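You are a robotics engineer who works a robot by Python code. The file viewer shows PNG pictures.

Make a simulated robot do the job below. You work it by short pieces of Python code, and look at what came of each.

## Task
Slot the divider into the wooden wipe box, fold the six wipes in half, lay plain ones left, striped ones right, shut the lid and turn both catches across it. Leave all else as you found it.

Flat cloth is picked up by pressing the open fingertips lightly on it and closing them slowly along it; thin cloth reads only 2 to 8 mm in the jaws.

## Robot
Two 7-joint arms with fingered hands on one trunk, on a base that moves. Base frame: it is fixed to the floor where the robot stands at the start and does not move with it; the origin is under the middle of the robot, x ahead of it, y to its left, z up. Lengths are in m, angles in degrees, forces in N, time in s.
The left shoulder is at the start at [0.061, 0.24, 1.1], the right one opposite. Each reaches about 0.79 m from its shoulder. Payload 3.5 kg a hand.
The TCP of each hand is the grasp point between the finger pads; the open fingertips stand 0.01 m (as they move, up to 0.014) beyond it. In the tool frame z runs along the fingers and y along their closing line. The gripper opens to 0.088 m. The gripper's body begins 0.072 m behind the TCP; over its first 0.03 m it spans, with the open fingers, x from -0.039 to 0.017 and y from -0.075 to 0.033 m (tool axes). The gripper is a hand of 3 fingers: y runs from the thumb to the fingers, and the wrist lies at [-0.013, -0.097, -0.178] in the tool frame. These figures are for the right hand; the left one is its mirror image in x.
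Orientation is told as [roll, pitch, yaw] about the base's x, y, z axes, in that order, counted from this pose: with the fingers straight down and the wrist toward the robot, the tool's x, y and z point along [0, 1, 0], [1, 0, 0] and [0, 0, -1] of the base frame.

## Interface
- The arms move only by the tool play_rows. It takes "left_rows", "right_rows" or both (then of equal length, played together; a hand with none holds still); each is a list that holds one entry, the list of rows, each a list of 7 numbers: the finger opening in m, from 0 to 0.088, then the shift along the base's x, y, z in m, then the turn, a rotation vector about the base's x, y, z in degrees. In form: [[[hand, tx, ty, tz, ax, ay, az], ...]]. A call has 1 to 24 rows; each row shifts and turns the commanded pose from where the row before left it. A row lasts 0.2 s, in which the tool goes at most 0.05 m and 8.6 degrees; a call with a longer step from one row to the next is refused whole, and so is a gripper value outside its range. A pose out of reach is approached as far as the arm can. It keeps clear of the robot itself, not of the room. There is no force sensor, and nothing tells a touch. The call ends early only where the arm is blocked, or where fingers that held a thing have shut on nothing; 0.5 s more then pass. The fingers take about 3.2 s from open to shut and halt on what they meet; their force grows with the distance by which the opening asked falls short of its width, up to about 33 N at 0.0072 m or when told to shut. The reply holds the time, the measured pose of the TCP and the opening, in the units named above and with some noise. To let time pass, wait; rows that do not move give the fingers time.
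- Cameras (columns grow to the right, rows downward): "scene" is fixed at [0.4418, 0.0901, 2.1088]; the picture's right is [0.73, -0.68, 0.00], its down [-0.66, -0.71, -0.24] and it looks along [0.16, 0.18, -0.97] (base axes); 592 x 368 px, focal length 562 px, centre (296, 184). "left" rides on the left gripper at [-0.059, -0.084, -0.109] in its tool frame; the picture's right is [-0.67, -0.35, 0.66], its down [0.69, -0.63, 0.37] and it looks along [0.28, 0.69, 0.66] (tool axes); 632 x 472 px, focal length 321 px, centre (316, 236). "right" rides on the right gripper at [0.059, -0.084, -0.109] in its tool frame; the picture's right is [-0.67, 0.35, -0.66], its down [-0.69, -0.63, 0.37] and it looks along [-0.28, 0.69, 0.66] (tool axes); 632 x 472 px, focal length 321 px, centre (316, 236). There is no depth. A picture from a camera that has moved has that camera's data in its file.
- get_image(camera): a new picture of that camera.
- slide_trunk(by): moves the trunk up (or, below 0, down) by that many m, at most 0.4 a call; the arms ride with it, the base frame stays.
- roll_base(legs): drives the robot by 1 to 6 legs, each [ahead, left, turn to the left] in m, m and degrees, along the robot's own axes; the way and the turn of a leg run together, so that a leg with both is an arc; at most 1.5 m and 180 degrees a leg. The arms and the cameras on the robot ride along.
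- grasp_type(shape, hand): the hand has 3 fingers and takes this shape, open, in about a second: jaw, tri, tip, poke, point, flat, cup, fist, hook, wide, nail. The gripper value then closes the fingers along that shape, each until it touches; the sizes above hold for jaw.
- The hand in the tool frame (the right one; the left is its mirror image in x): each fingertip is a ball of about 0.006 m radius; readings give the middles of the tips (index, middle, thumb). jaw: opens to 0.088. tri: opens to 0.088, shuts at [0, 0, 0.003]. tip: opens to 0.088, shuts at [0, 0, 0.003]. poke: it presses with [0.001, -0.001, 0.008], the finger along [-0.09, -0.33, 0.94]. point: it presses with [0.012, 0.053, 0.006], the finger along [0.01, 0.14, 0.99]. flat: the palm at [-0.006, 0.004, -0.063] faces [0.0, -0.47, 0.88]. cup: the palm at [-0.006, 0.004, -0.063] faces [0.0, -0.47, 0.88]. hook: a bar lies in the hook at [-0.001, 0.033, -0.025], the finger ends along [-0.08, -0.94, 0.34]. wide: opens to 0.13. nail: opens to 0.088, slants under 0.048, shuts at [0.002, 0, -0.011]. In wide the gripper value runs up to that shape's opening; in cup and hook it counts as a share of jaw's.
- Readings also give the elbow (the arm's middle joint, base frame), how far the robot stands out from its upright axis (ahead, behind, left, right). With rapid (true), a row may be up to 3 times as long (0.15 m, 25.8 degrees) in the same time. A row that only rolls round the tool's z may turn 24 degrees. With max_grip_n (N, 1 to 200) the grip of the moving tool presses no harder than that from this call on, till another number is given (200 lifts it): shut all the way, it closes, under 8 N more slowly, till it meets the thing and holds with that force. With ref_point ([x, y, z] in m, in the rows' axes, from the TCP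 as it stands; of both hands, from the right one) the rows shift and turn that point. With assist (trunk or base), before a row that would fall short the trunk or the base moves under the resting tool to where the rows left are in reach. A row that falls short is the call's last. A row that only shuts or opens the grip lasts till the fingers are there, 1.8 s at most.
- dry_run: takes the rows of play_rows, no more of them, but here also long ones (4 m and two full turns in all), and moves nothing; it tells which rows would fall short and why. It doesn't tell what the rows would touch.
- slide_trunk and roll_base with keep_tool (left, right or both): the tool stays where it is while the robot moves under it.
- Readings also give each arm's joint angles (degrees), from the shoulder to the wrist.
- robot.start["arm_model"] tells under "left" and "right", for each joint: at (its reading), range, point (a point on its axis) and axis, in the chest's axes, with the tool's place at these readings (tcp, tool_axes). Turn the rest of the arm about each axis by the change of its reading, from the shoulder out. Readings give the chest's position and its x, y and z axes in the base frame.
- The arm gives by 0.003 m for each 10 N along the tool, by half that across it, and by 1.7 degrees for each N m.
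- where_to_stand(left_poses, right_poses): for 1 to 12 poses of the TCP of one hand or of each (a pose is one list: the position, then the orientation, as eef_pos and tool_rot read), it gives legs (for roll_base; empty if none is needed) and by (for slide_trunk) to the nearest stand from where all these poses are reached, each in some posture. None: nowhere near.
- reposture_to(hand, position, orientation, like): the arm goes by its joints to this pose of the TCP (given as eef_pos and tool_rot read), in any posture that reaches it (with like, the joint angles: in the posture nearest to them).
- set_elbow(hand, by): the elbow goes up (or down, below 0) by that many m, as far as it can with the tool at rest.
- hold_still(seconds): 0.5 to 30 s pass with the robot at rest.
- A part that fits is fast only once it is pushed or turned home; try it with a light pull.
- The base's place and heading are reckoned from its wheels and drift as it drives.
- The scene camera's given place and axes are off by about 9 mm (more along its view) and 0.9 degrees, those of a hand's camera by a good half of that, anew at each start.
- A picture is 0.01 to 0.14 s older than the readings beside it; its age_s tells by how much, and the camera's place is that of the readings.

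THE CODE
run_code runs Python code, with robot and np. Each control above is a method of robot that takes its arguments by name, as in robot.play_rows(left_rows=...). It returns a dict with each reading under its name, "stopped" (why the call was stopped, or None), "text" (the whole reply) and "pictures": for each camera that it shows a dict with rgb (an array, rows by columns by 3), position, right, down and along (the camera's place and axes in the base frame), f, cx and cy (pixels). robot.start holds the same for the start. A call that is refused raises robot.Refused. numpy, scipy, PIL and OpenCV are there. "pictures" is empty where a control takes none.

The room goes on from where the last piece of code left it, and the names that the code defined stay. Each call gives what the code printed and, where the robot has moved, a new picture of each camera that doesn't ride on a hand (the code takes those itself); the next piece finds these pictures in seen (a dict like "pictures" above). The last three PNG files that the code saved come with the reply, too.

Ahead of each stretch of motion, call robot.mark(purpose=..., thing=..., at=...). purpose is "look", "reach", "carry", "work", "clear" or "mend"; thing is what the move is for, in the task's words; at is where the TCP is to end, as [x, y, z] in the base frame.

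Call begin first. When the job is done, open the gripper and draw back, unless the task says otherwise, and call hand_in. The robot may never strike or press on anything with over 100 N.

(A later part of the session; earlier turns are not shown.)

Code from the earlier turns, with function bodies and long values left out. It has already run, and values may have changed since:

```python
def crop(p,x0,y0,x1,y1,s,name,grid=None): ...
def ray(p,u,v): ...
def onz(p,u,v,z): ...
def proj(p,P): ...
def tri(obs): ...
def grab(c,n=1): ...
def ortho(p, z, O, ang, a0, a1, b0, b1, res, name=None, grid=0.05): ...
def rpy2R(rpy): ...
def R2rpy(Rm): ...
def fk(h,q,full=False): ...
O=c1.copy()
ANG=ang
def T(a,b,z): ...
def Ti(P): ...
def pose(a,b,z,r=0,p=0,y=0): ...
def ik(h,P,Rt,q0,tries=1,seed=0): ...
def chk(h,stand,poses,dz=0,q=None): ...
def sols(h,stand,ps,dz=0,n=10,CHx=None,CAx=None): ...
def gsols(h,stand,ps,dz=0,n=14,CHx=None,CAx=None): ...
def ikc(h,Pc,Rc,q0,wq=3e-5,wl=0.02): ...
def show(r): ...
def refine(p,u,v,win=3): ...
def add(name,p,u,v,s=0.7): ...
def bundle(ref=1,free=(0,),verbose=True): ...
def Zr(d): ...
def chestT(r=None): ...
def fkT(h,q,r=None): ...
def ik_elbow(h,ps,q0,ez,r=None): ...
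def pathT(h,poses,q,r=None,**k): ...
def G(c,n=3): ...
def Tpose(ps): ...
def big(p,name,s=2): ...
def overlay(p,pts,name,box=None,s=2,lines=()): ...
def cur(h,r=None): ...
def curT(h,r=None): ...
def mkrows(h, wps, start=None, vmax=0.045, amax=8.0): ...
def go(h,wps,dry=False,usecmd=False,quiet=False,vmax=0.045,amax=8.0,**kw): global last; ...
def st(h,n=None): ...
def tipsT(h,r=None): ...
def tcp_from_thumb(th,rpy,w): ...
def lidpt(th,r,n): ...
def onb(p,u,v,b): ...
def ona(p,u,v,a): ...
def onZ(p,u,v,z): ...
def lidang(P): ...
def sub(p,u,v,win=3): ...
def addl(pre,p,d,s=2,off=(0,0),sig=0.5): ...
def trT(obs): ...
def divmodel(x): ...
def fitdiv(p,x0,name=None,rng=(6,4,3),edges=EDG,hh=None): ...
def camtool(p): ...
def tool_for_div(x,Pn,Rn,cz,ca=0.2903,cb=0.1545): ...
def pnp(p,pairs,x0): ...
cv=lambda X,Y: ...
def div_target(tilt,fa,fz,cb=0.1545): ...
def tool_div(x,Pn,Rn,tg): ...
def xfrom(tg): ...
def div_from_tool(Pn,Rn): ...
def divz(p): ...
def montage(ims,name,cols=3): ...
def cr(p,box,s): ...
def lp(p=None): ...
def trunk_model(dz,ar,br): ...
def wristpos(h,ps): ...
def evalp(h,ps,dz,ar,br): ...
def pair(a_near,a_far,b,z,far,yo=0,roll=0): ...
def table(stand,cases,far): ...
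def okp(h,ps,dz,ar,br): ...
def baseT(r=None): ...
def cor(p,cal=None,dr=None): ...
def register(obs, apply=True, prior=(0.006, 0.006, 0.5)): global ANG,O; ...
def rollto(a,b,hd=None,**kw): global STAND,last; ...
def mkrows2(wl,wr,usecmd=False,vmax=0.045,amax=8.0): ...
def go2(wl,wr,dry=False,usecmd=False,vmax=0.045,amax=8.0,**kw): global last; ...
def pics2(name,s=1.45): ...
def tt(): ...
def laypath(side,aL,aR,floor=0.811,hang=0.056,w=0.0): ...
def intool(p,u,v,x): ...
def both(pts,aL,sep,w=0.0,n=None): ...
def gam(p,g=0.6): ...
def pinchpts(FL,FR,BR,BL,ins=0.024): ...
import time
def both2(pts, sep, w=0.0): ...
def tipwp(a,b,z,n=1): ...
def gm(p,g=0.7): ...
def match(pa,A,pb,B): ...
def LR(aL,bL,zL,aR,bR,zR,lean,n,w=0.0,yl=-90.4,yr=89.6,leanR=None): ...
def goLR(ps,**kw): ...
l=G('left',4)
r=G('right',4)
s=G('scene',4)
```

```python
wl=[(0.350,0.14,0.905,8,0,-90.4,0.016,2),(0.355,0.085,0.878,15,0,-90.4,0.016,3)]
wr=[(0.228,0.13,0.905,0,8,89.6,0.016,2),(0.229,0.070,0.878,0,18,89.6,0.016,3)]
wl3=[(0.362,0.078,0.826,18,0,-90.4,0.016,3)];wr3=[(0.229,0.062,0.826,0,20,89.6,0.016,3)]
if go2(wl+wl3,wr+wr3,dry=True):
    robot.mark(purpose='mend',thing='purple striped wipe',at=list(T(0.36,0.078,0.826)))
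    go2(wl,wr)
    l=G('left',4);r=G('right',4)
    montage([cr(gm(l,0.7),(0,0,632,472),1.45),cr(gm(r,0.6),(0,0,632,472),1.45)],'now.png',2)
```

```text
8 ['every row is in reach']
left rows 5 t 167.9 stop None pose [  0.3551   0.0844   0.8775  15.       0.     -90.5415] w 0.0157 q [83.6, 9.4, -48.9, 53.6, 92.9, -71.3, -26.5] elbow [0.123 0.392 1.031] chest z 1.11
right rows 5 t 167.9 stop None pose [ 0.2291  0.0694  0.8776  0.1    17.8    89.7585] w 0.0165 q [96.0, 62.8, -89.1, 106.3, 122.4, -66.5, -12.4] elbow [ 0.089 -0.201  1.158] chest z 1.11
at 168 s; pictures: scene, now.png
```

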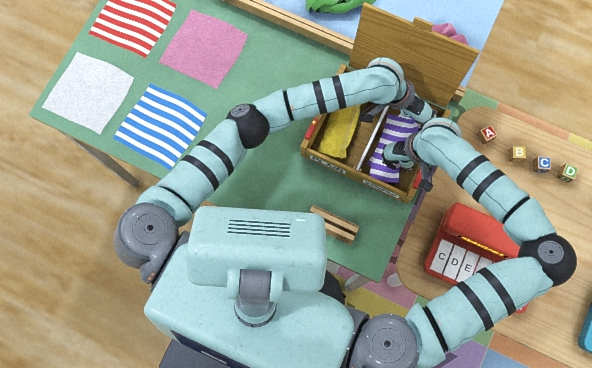

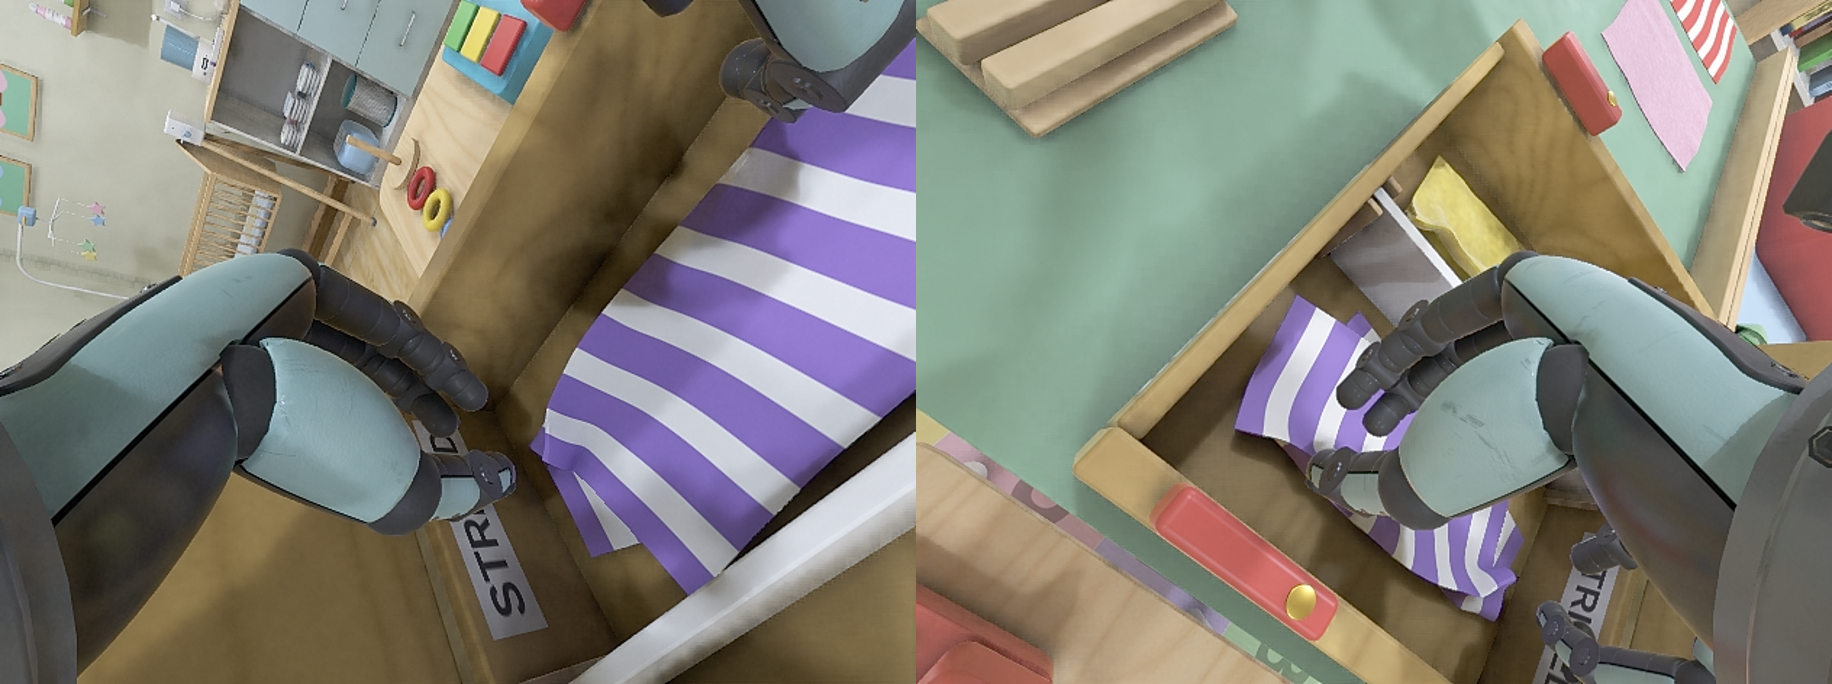

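```python
crop(gm(r,0.6),210,190,430,440,5,'r.png',20)
crop(gm(l,0.7),350,60,580,400,3.6,'l.png',20)
crop(gm(r,0.6),340,340,430,440,10,'r2.png',10)
```

```text
at 168 s; pictures: r.png, l.png, r2.png
```

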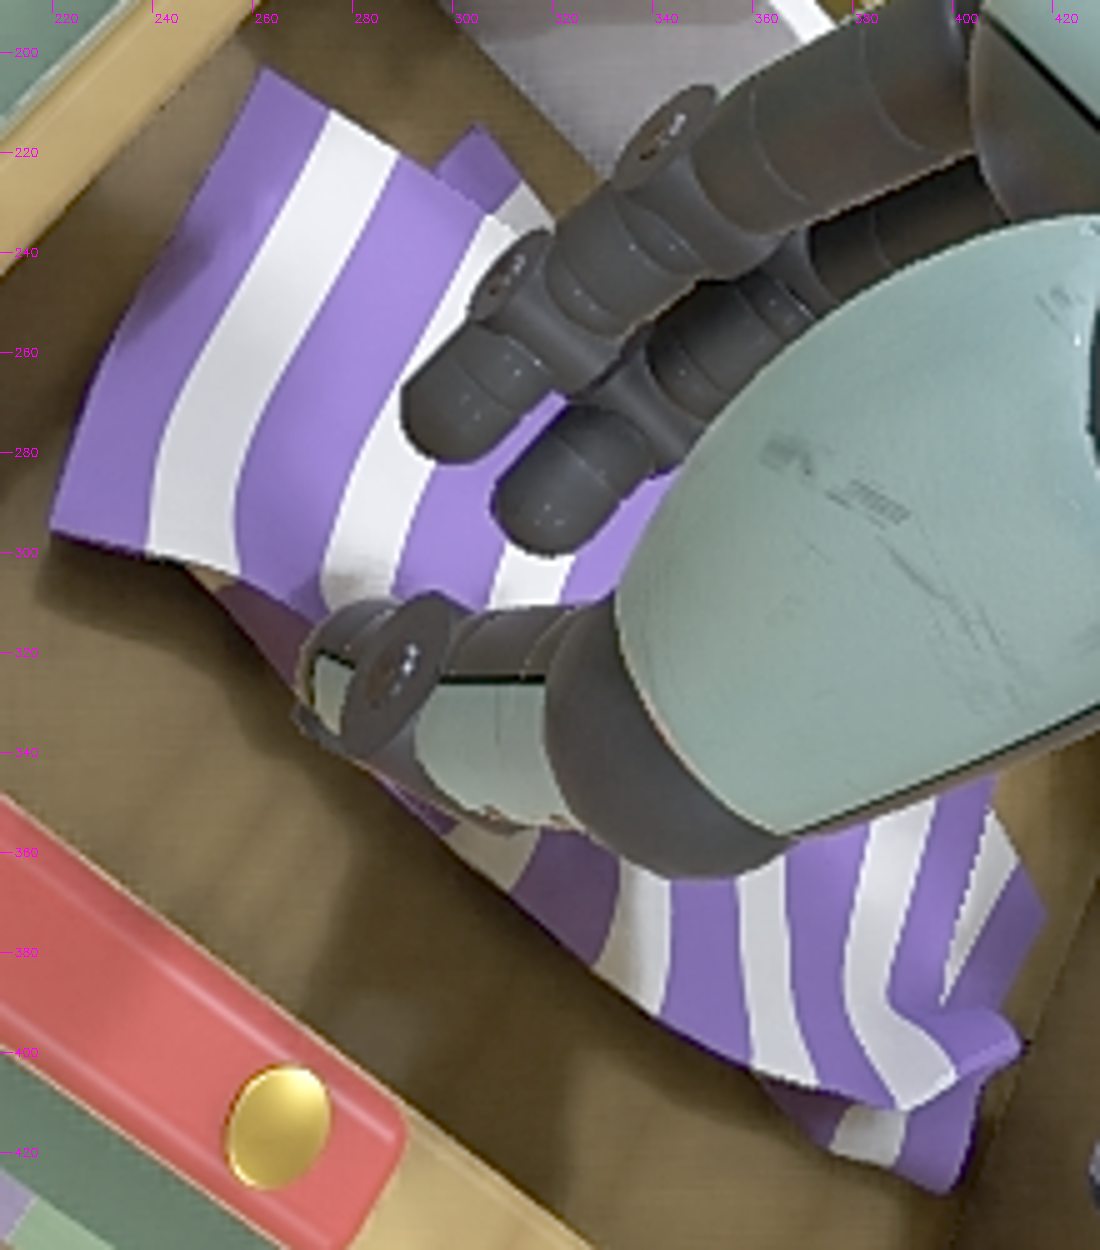

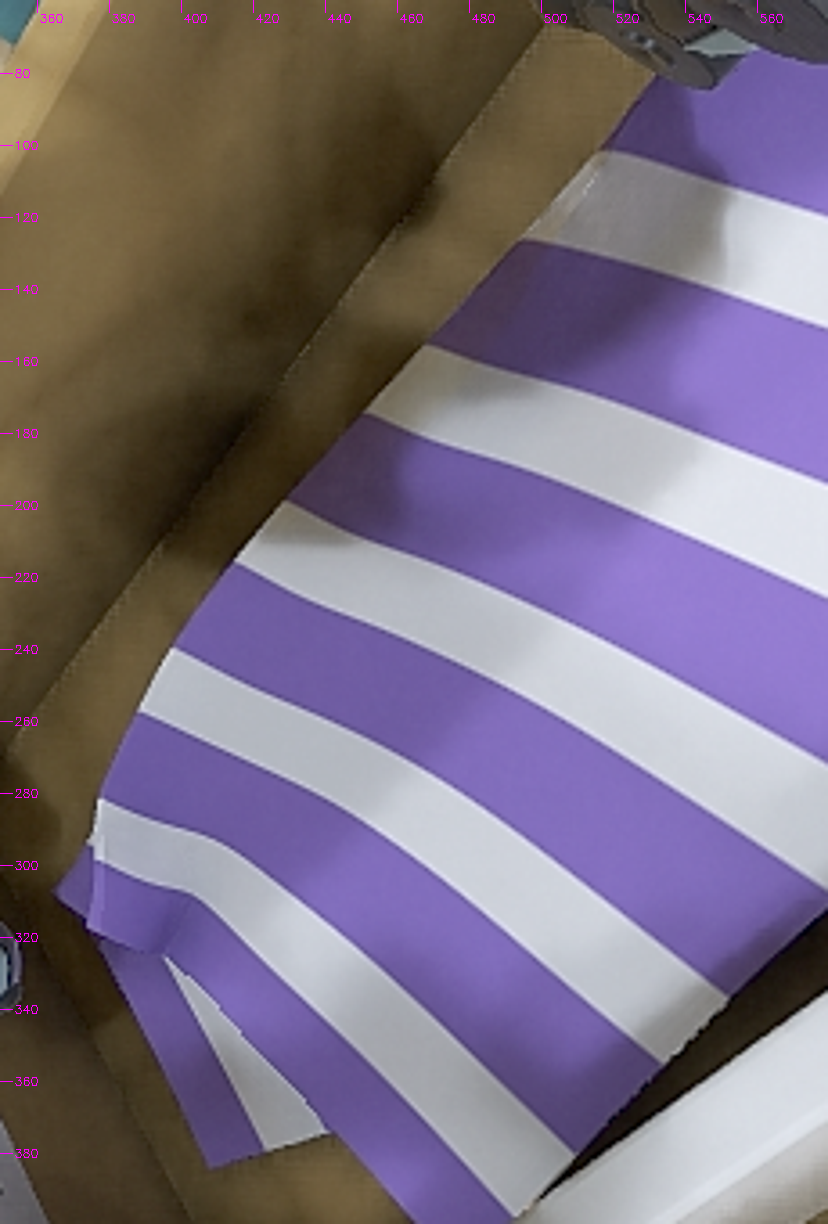

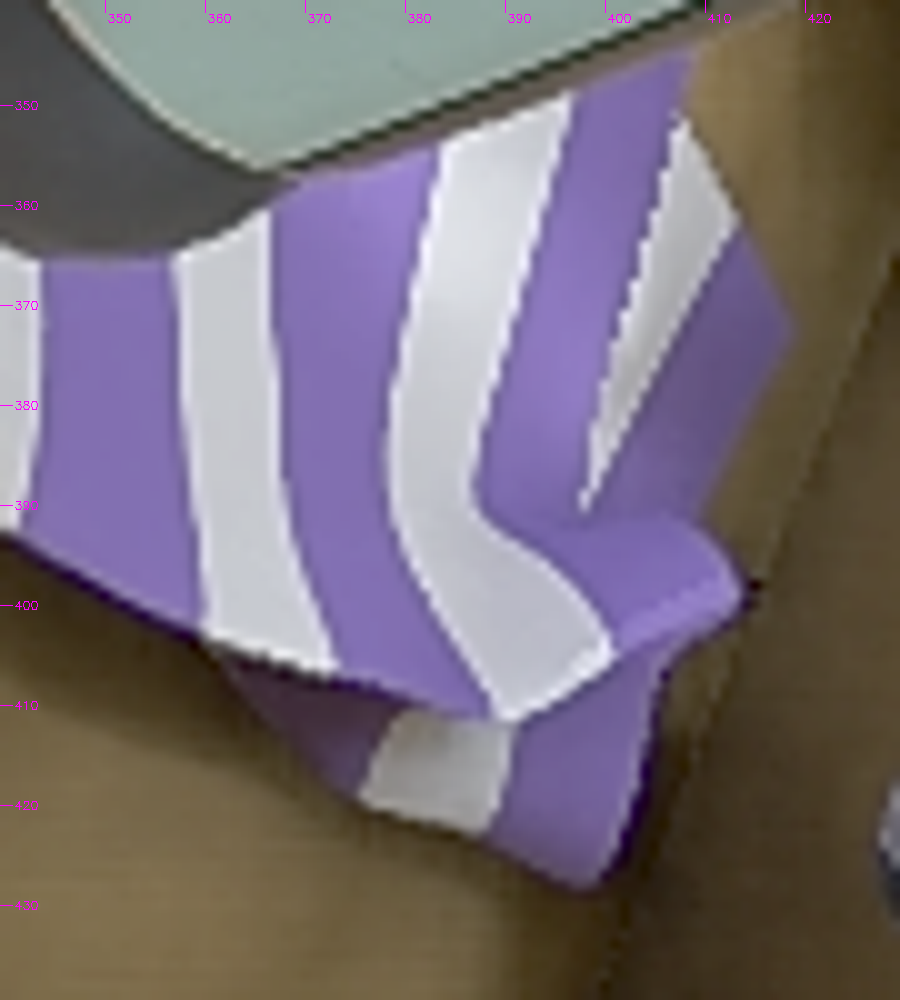

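```python
for nm,a,b in [('far end',(414,399),(374,317.5)),('w6 far',(400.5,404.5),(375.5,298)),('w6 near',(389.5,411.5),(376.5,281.5)),('w5 far',(373,406.5),(388,257)),('w5 near',(360,403),(397,239)),('w4 far',(341.5,392),(415,215)),('fold1',(398,428),(365,307)),('botcorner',(419,372),(408,384))]:
    print(nm,trT([(r,*a),(l,*b)]))
# near end with the earlier right picture (the wipe has since moved 4 mm along a)
for nm,a,b in [('near tip',(219.5,295.5),None),('w1 near',(239,300),None),('w1 far',(257.5,304.5),None),('w2 near',(275,312.5),None)]:
    print(nm,[np.round(onZ(r,*a,z),4).tolist() for z in (.82,.825,.83,.835)])
print('l w2',[np.round(onZ(l,516,101.5,z),4).tolist() for z in (.82,.825,.83,.835)])
print(trT([(r,275,312.5),(l,516,101.5)]))
print('corners',onZ(r,262,203,.8125),onZ(r,305,214.5,.8125))
s=G('scene',4)
montage([ortho(cor(gm(p)),0.828,O,ANG,0.17,0.42,0.01,0.17,0.0003) for p in (s,l,r)],'s.png',3)
```

```text
far end (array([0.3663, 0.085 , 0.8356]), array([0., 0.]))
w6 far (array([0.36  , 0.0761, 0.8328]), array([0.7, 0.8]))
w6 near (array([0.355 , 0.0678, 0.8306]), array([0.4, 0.4]))
w5 far (array([0.3398, 0.0632, 0.8303]), array([0.2, 0.2]))
w5 near (array([0.329 , 0.0596, 0.8294]), array([0., 0.]))
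w4 far (array([0.3128, 0.0578, 0.8277]), array([0.1, 0.2]))
fold1 (array([0.3795, 0.0652, 0.82  ]), array([0., 0.]))
botcorner (array([0.3864, 0.1137, 0.8122]), array([0.1, 0.1]))
near tip [[0.2106, 0.0572, 0.82], [0.2095, 0.0563, 0.825], [0.2085, 0.0554, 0.83], [0.2074, 0.0546, 0.835]]
w1 near [[0.2215, 0.0623, 0.82], [0.2202, 0.0613, 0.825], [0.2189, 0.0603, 0.83], [0.2175, 0.0593, 0.835]]
w1 far [[0.2326, 0.0674, 0.82], [0.231, 0.0663, 0.825], [0.2294, 0.0651, 0.83], [0.2277, 0.064, 0.835]]
w2 near [[0.2452, 0.0707, 0.82], [0.2432, 0.0695, 0.825], [0.2413, 0.0683, 0.83], [0.2393, 0.067, 0.835]]
l w2 [[0.2434, 0.0578, 0.82], [0.2443, 0.0615, 0.825], [0.2452, 0.0653, 0.83], [0.2461, 0.069, 0.835]]
(array([0.2433, 0.0671, 0.8304]), array([4. , 6.9]))
corners [0.1941 0.1233 0.8125] [0.223  0.1414 0.8125]
at 168 s; pictures: s.png
```

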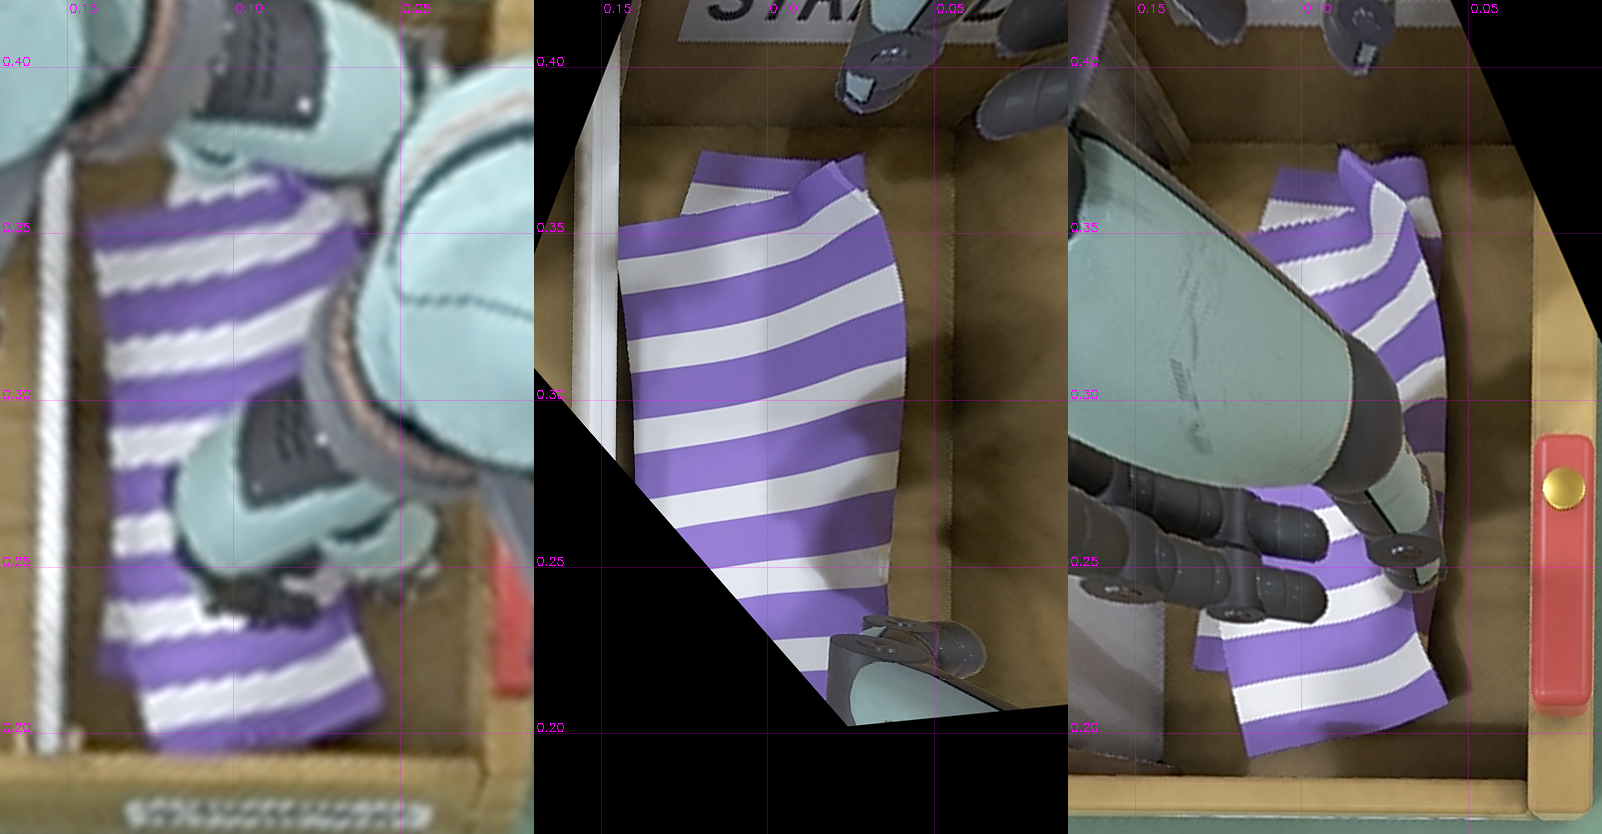

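```python
wl=[(0.352,0.072,0.848,15,-10,-87,0.018,2),(0.351,0.071,0.828,15,-12,-87,0.018,2),(0.351,0.074,0.828,15,-11,-87,0.012,2),(0.351,0.079,0.8275,15,-9,-87,0.0,4)]
wr=[(0.233,0.069,0.848,0,15,92,0.018,2),(0.234,0.069,0.827,0,14,94,0.018,2),(0.234,0.071,0.8265,0,13,94,0.012,2),(0.234,0.075,0.8255,0,10,94,0.0,4)]
if go2(wl,wr,dry=True):
    go2(wl[:2],wr[:2],usecmd=True);tt()
    l=G('left',4);r=G('right',4)
    montage([cr(gm(l,0.7),(200,0,632,472),1.8),cr(gm(r,0.55),(100,0,532,472),1.8)],'now.png',2)
```

```text
10 ['every row is in reach']
left rows 4 t 169.2 stop None pose [  0.3505   0.0701   0.8271  15.     -12.     -86.9415] w 0.017 q [73.0, 8.4, -46.4, 56.1, 87.3, -55.6, -34.1] elbow [0.104 0.405 0.978] chest z 1.11
right rows 4 t 169.2 stop None pose [ 0.2344  0.0681  0.8262  0.     13.8    94.0585] w 0.0181 q [87.1, 60.7, -87.0, 102.0, 119.8, -61.4, -24.0] elbow [ 0.09  -0.204  1.118] chest z 1.11
  tips left [[0.3487, 0.0552, 0.8255], [0.3613, 0.0556, 0.8297], [0.3508, 0.0853, 0.8212]]
  tips right [[0.2278, 0.0819, 0.8197], [0.244, 0.0821, 0.8193], [0.2359, 0.0516, 0.8274]]
at 169 s; pictures: scene, now.png
```

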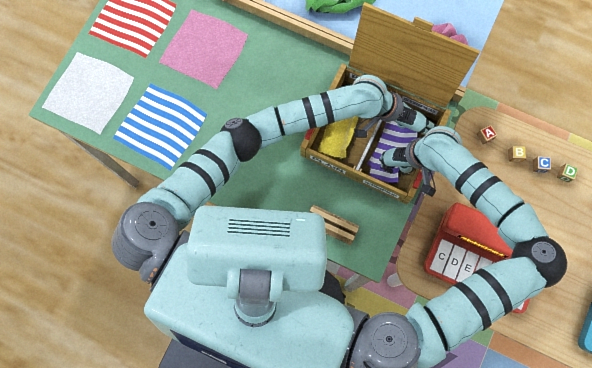

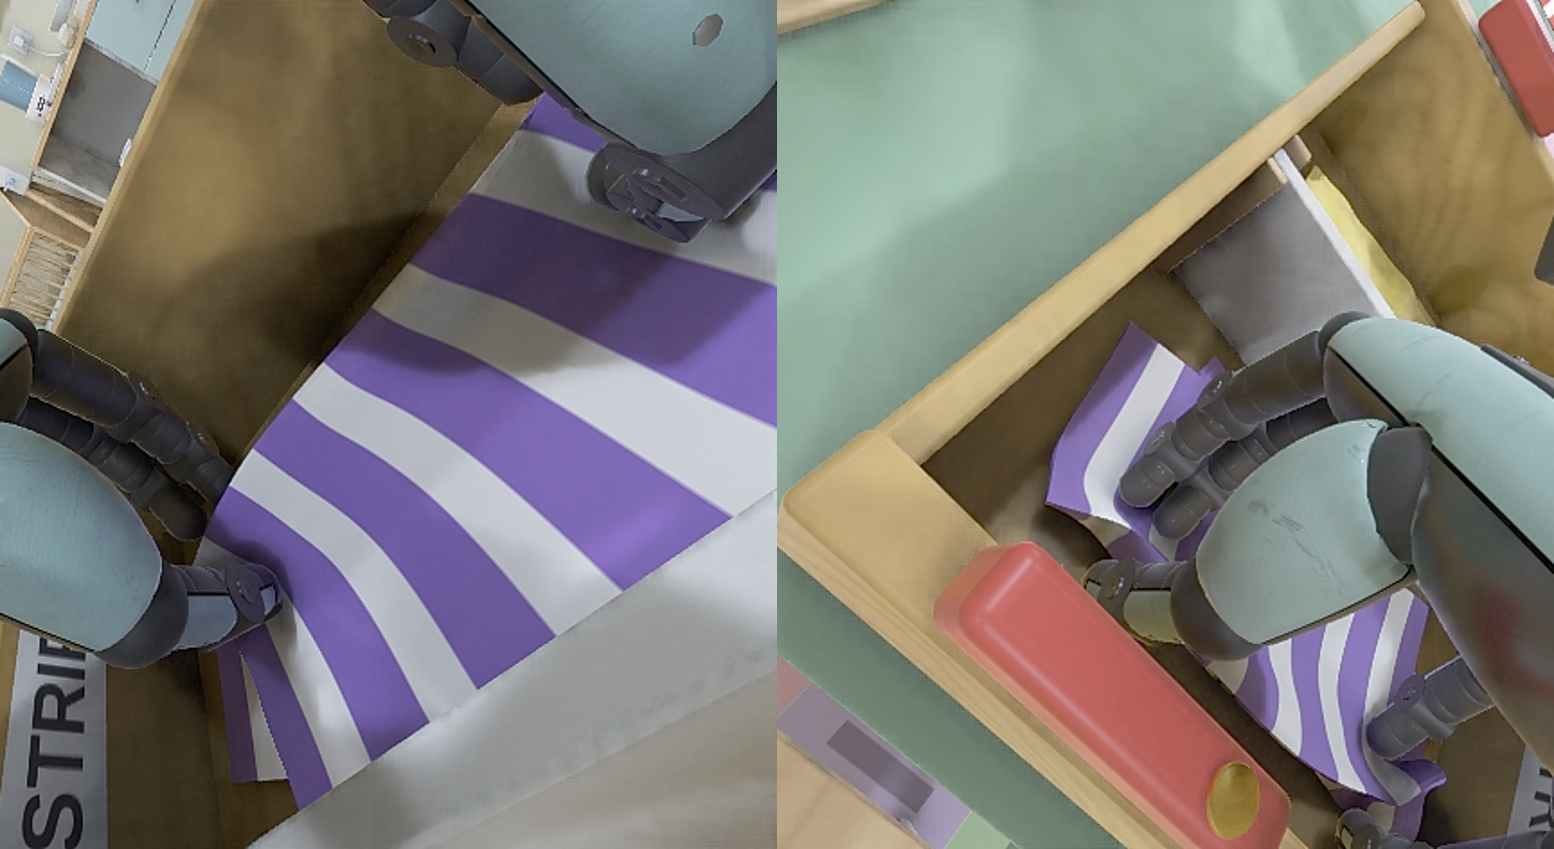

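```python
print(trT([(r,314.4,311),(l,489.4,72.8)]))
print([np.round(onZ(r,292.2,290,z),4).tolist() for z in (.818,.823,.828)])
crop(gm(r,0.5),230,230,350,360,8,'r.png',10)
crop(gm(l,0.6),440,20,560,130,8,'l.png',10)
```

```text
(array([0.2441, 0.0678, 0.8283]), array([2.2, 4.4]))
[[0.2316, 0.0718, 0.818], [0.2297, 0.0696, 0.823], [0.2278, 0.0673, 0.828]]
at 169 s; pictures: r.png, l.png
```

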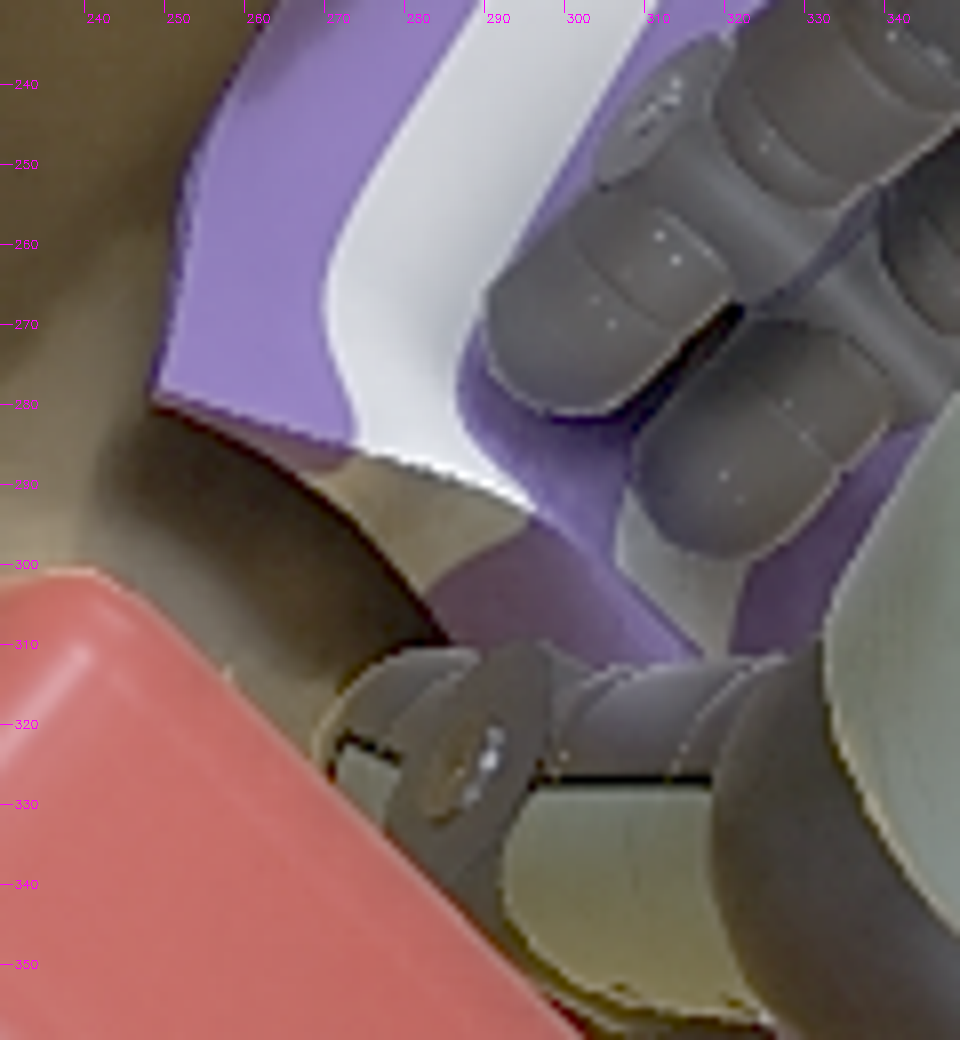

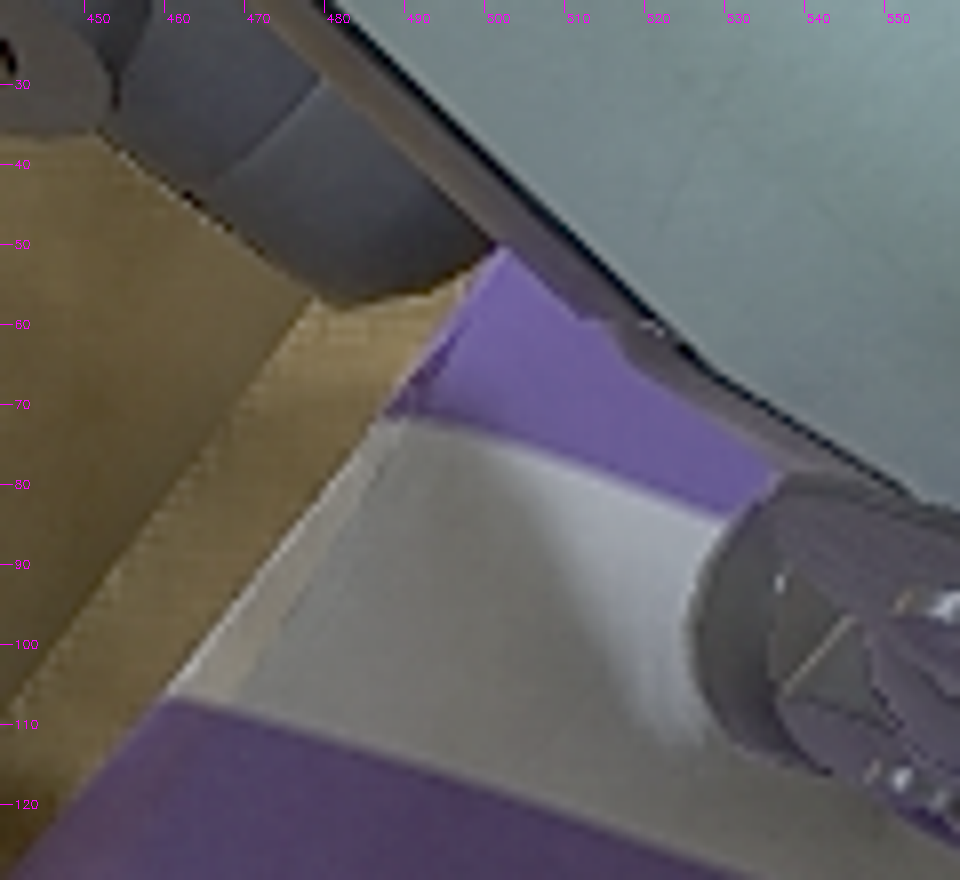

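```python
wl=[(0.351,0.074,0.8275,15,-11,-87,0.012,2),(0.351,0.078,0.8272,15,-9,-87,0.0,4)]
wr=[(0.234,0.072,0.8255,0,10,94,0.012,2),(0.234,0.076,0.8245,0,6,94,0.0,4)]
go2(wl,wr,usecmd=True,max_grip_n=10);tt()
l=G('left',4);r=G('right',4)
montage([cr(gm(l,0.7),(200,0,632,472),1.8),cr(gm(r,0.55),(100,0,532,472),1.8)],'now.png',2)
```

```text
left rows 6 t 170.9 stop None pose [  0.3503   0.0767   0.8268  15.1     -9.2    -86.9415] w 0.0 q [74.0, 9.1, -47.6, 56.5, 86.6, -57.8, -31.6] elbow [0.106 0.406 0.983] chest z 1.1101
right rows 6 t 170.9 stop None pose [ 0.2334  0.0748  0.8242 -0.      6.     94.0585] w 0.0 q [81.8, 62.3, -82.5, 101.4, 123.9, -57.3, -32.5] elbow [ 0.079 -0.217  1.102] chest z 1.1101
  tips left [[0.3462, 0.0716, 0.8218], [0.3613, 0.076, 0.8243], [0.3514, 0.0844, 0.8217]]
  tips right [[0.227, 0.0774, 0.8206], [0.243, 0.0772, 0.8191], [0.2337, 0.0664, 0.8213]]
at 171 s; pictures: scene, now.png
```

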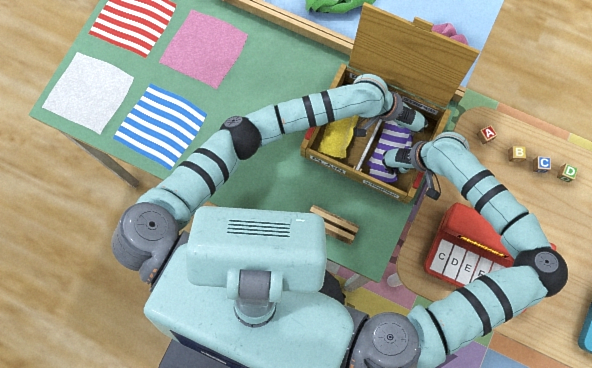

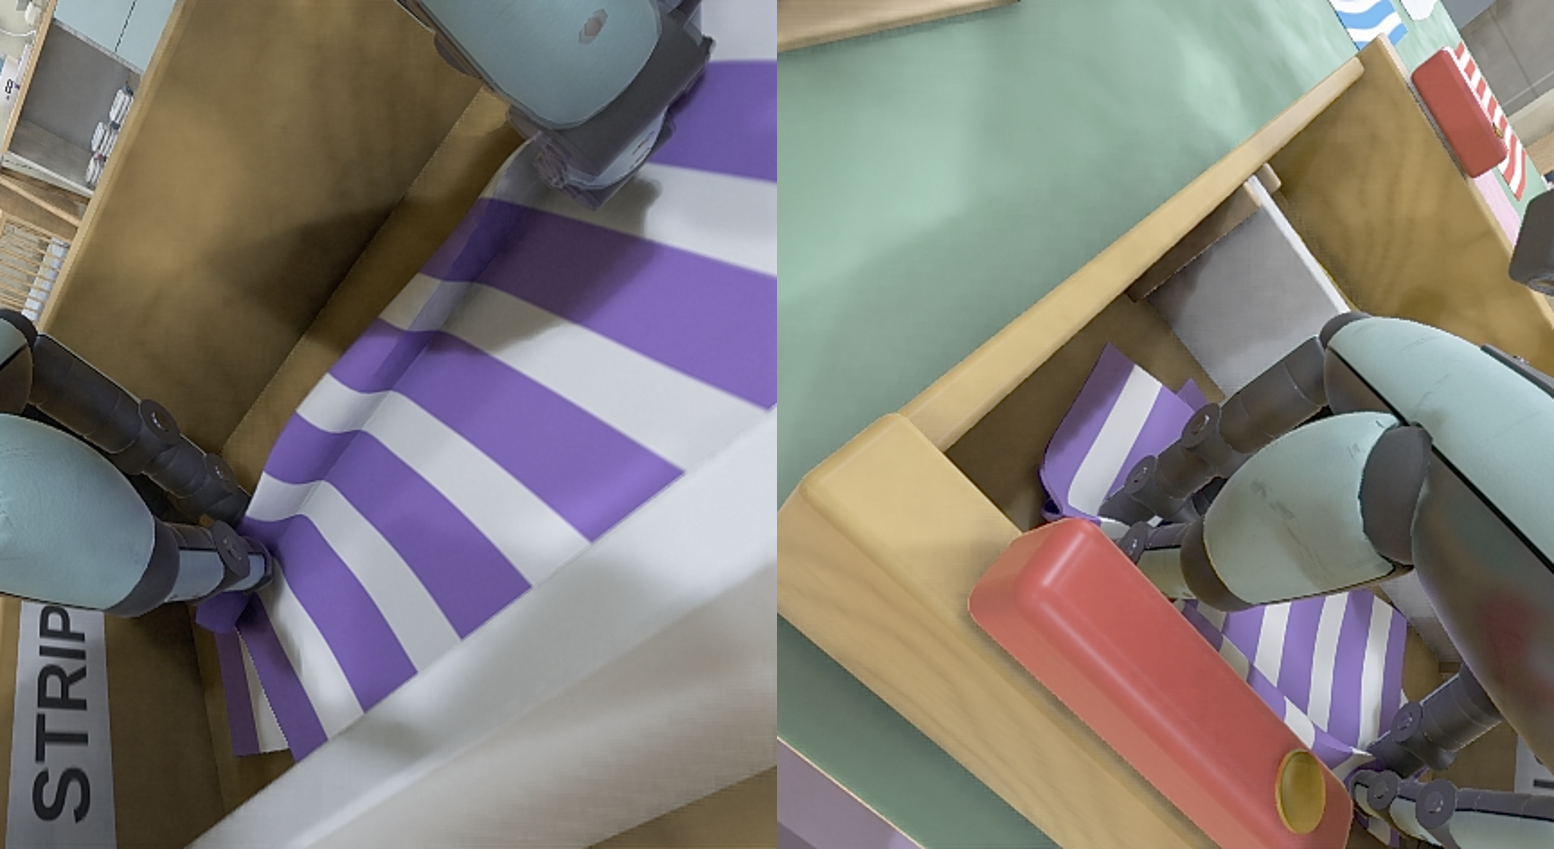

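```python
robot.mark(purpose='carry',thing='purple striped wipe',at=list(T(0.35,0.11,0.925)))
wl=[(0.351,0.084,0.848,14,-6,-88,0,2),(0.351,0.10,0.885,11,0,-90.4,0,2),(0.351,0.112,0.925,8,0,-90.4,0,2)]
wr=[(0.234,0.083,0.847,0,5,92,0,2),(0.233,0.10,0.885,0,0,89.6,0,2),(0.232,0.112,0.925,0,0,89.6,0,2)]
go2(wl,wr,usecmd=True);tt()
time.sleep(1.5)
l=G('left',2);r=G('right',2)
montage([cr(gm(l,0.7),(200,0,632,472),1.8),cr(gm(r,0.55),(100,0,532,472),1.8)],'now.png',2)
```

```text
left rows 6 t 172.7 stop None pose [  0.3493   0.1102   0.9247   8.      -0.2    -90.3415] w 0.0 q [87.6, 13.8, -46.9, 54.6, 105.1, -82.0, -20.9] elbow [0.133 0.409 1.058] chest z 1.1096
right rows 6 t 172.7 stop None pose [ 0.2328  0.1111  0.924   0.      0.     89.8585] w 0.0 q [90.9, 65.8, -78.5, 106.4, 131.6, -58.5, -23.2] elbow [ 0.078 -0.218  1.147] chest z 1.1096
  tips left [[0.3478, 0.1085, 0.9207], [0.3599, 0.1103, 0.9224], [0.3514, 0.1186, 0.9216]]
  tips right [[0.2278, 0.1135, 0.9211], [0.242, 0.1132, 0.9194], [0.2325, 0.103, 0.9202]]
at 175 s; pictures: scene, now.png
```

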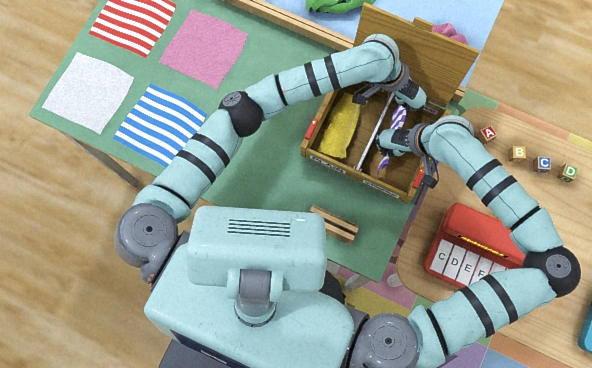

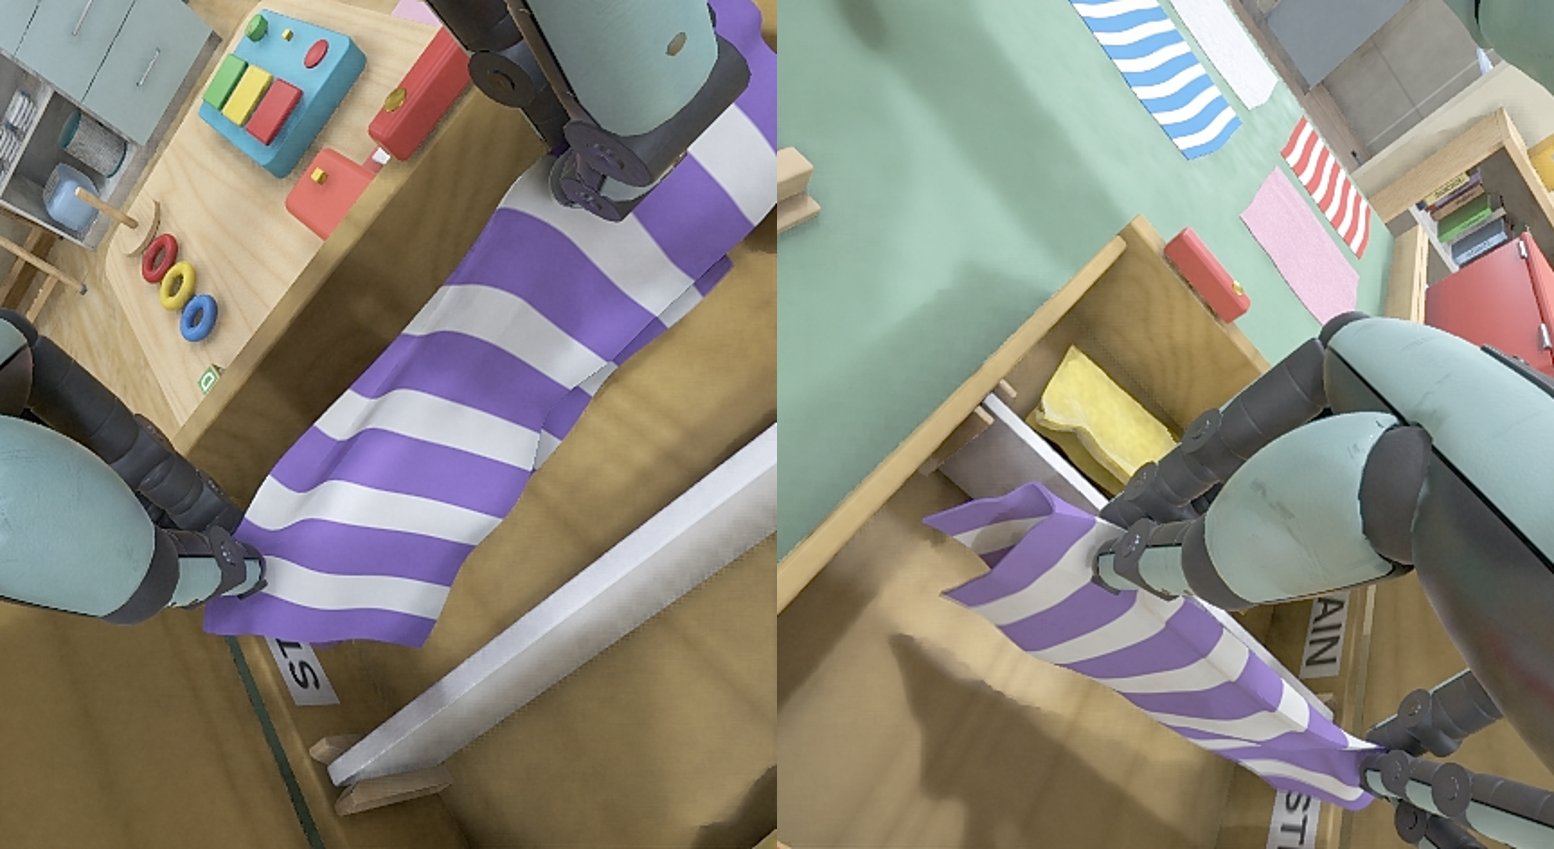

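```python
crop(gm(r,0.55),170,255,450,472,5,'r.png',20)
crop(gm(l,0.7),300,60,632,380,4,'l.png',20)
```

```text
at 175 s; pictures: r.png, l.png
```

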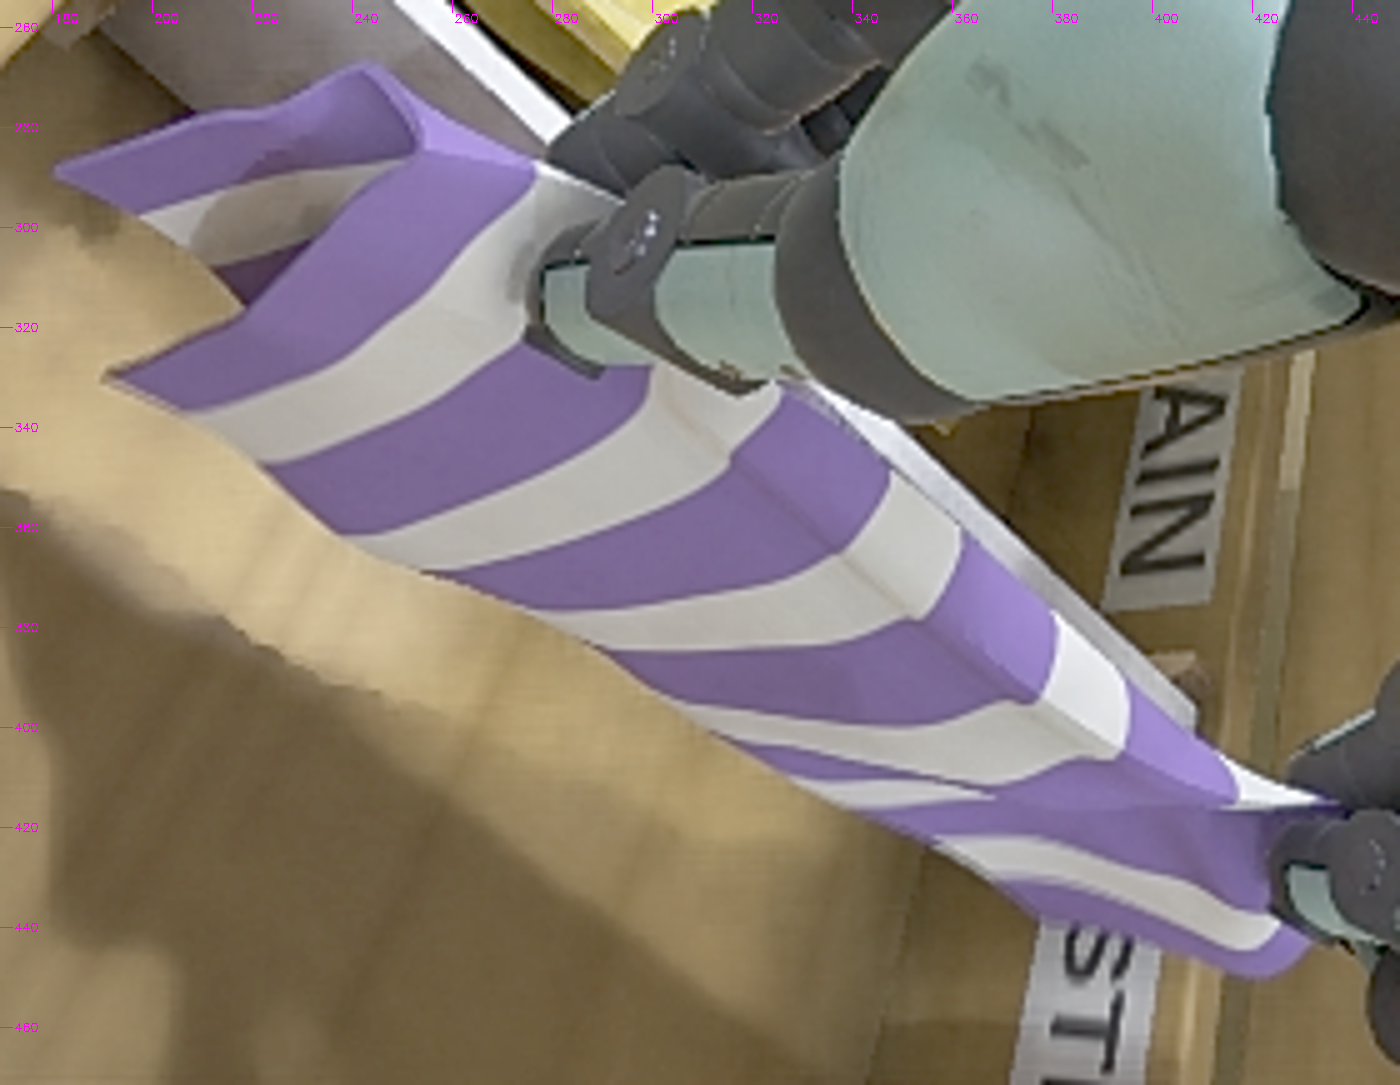

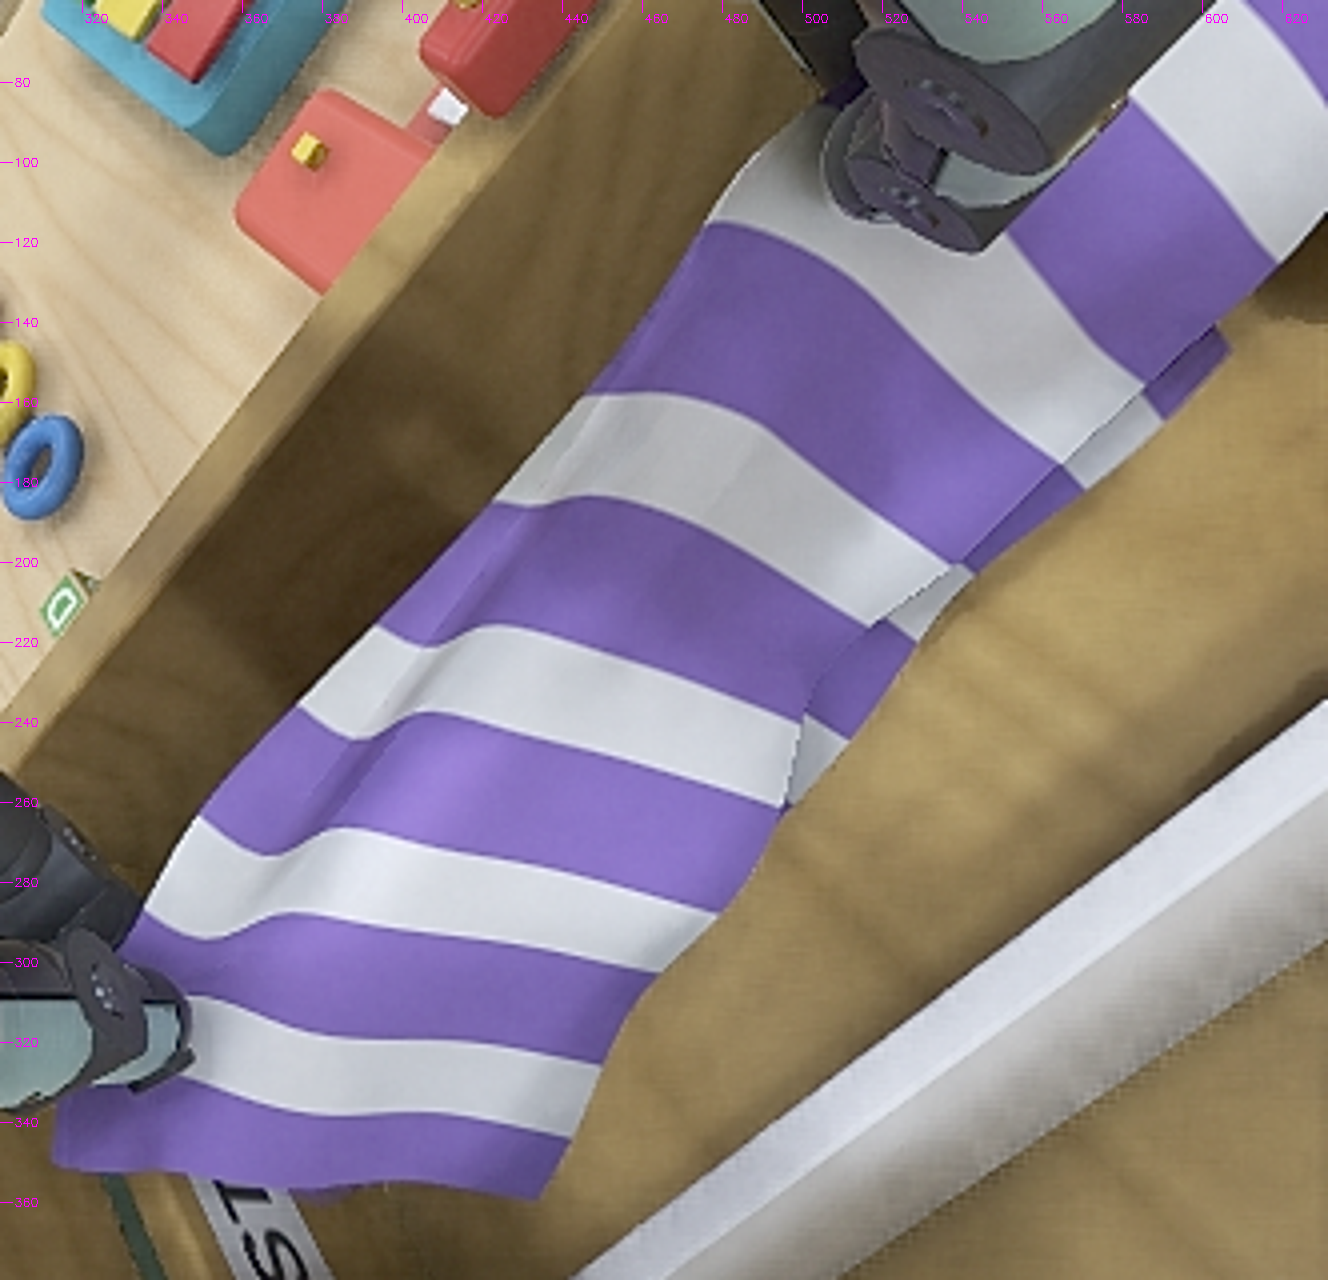

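```python
for nm,a,b in [('R corner',(190,330),(607,147)),('R w1n',(206,337),(590,164)),('R w1f',(221,347),(571,182)),('R w2n',(238,361),(543,203)),('R w2f',(254,368.5),(528.5,219.5)),('R w3n',(275,376),(511,244)),('L w1f',(212,308),(618.5,125)),('R far corner?',(377,438),(385,359))]:
    print(nm,trT([(r,*a),(l,*b)]))
for nm,p,uv in [('nearL',r,(180,289)),('farL',l,(434.5,359)),('L w4n',l,(499,239)),('farR',r,(377,438)),('R w6n',r,(355,423.5))]:
    print(nm,[np.round(onZ(p,*uv,z),3).tolist() for z in (.84,.85,.86,.87)])
```

```text
R corner (array([0.2193, 0.1047, 0.8312]), array([0.9, 1.7]))
R w1n (array([0.2299, 0.1063, 0.8335]), array([0.9, 1.4]))
R w1f (array([0.2416, 0.1068, 0.8343]), array([1.2, 1.9]))
R w2n (array([0.2568, 0.1057, 0.8354]), array([0.4, 0.7]))
R w2f (array([0.2681, 0.1076, 0.8375]), array([1.3, 1.9]))
R w3n (array([0.2836, 0.1117, 0.8394]), array([2.1, 2.8]))
L w1f (array([0.2168, 0.1128, 0.8564]), array([0.4, 0.8]))
R far corner? (array([0.3818, 0.1173, 0.8506]), array([1.3, 1.5]))
nearL [[0.197, 0.117, 0.84], [0.196, 0.112, 0.85], [0.195, 0.108, 0.86], [0.194, 0.103, 0.87]]
farL [[0.358, 0.133, 0.84], [0.353, 0.136, 0.85], [0.349, 0.139, 0.86], [0.345, 0.143, 0.87]]
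L w4n [[0.284, 0.106, 0.84], [0.284, 0.111, 0.85], [0.284, 0.116, 0.86], [0.283, 0.12, 0.87]]
farR [[0.395, 0.122, 0.84], [0.384, 0.118, 0.85], [0.373, 0.113, 0.86], [0.361, 0.108, 0.87]]
R w6n [[0.368, 0.12, 0.84], [0.358, 0.116, 0.85], [0.348, 0.111, 0.86], [0.338, 0.106, 0.87]]
at 175 s; pictures: none, as the robot has not moved
```

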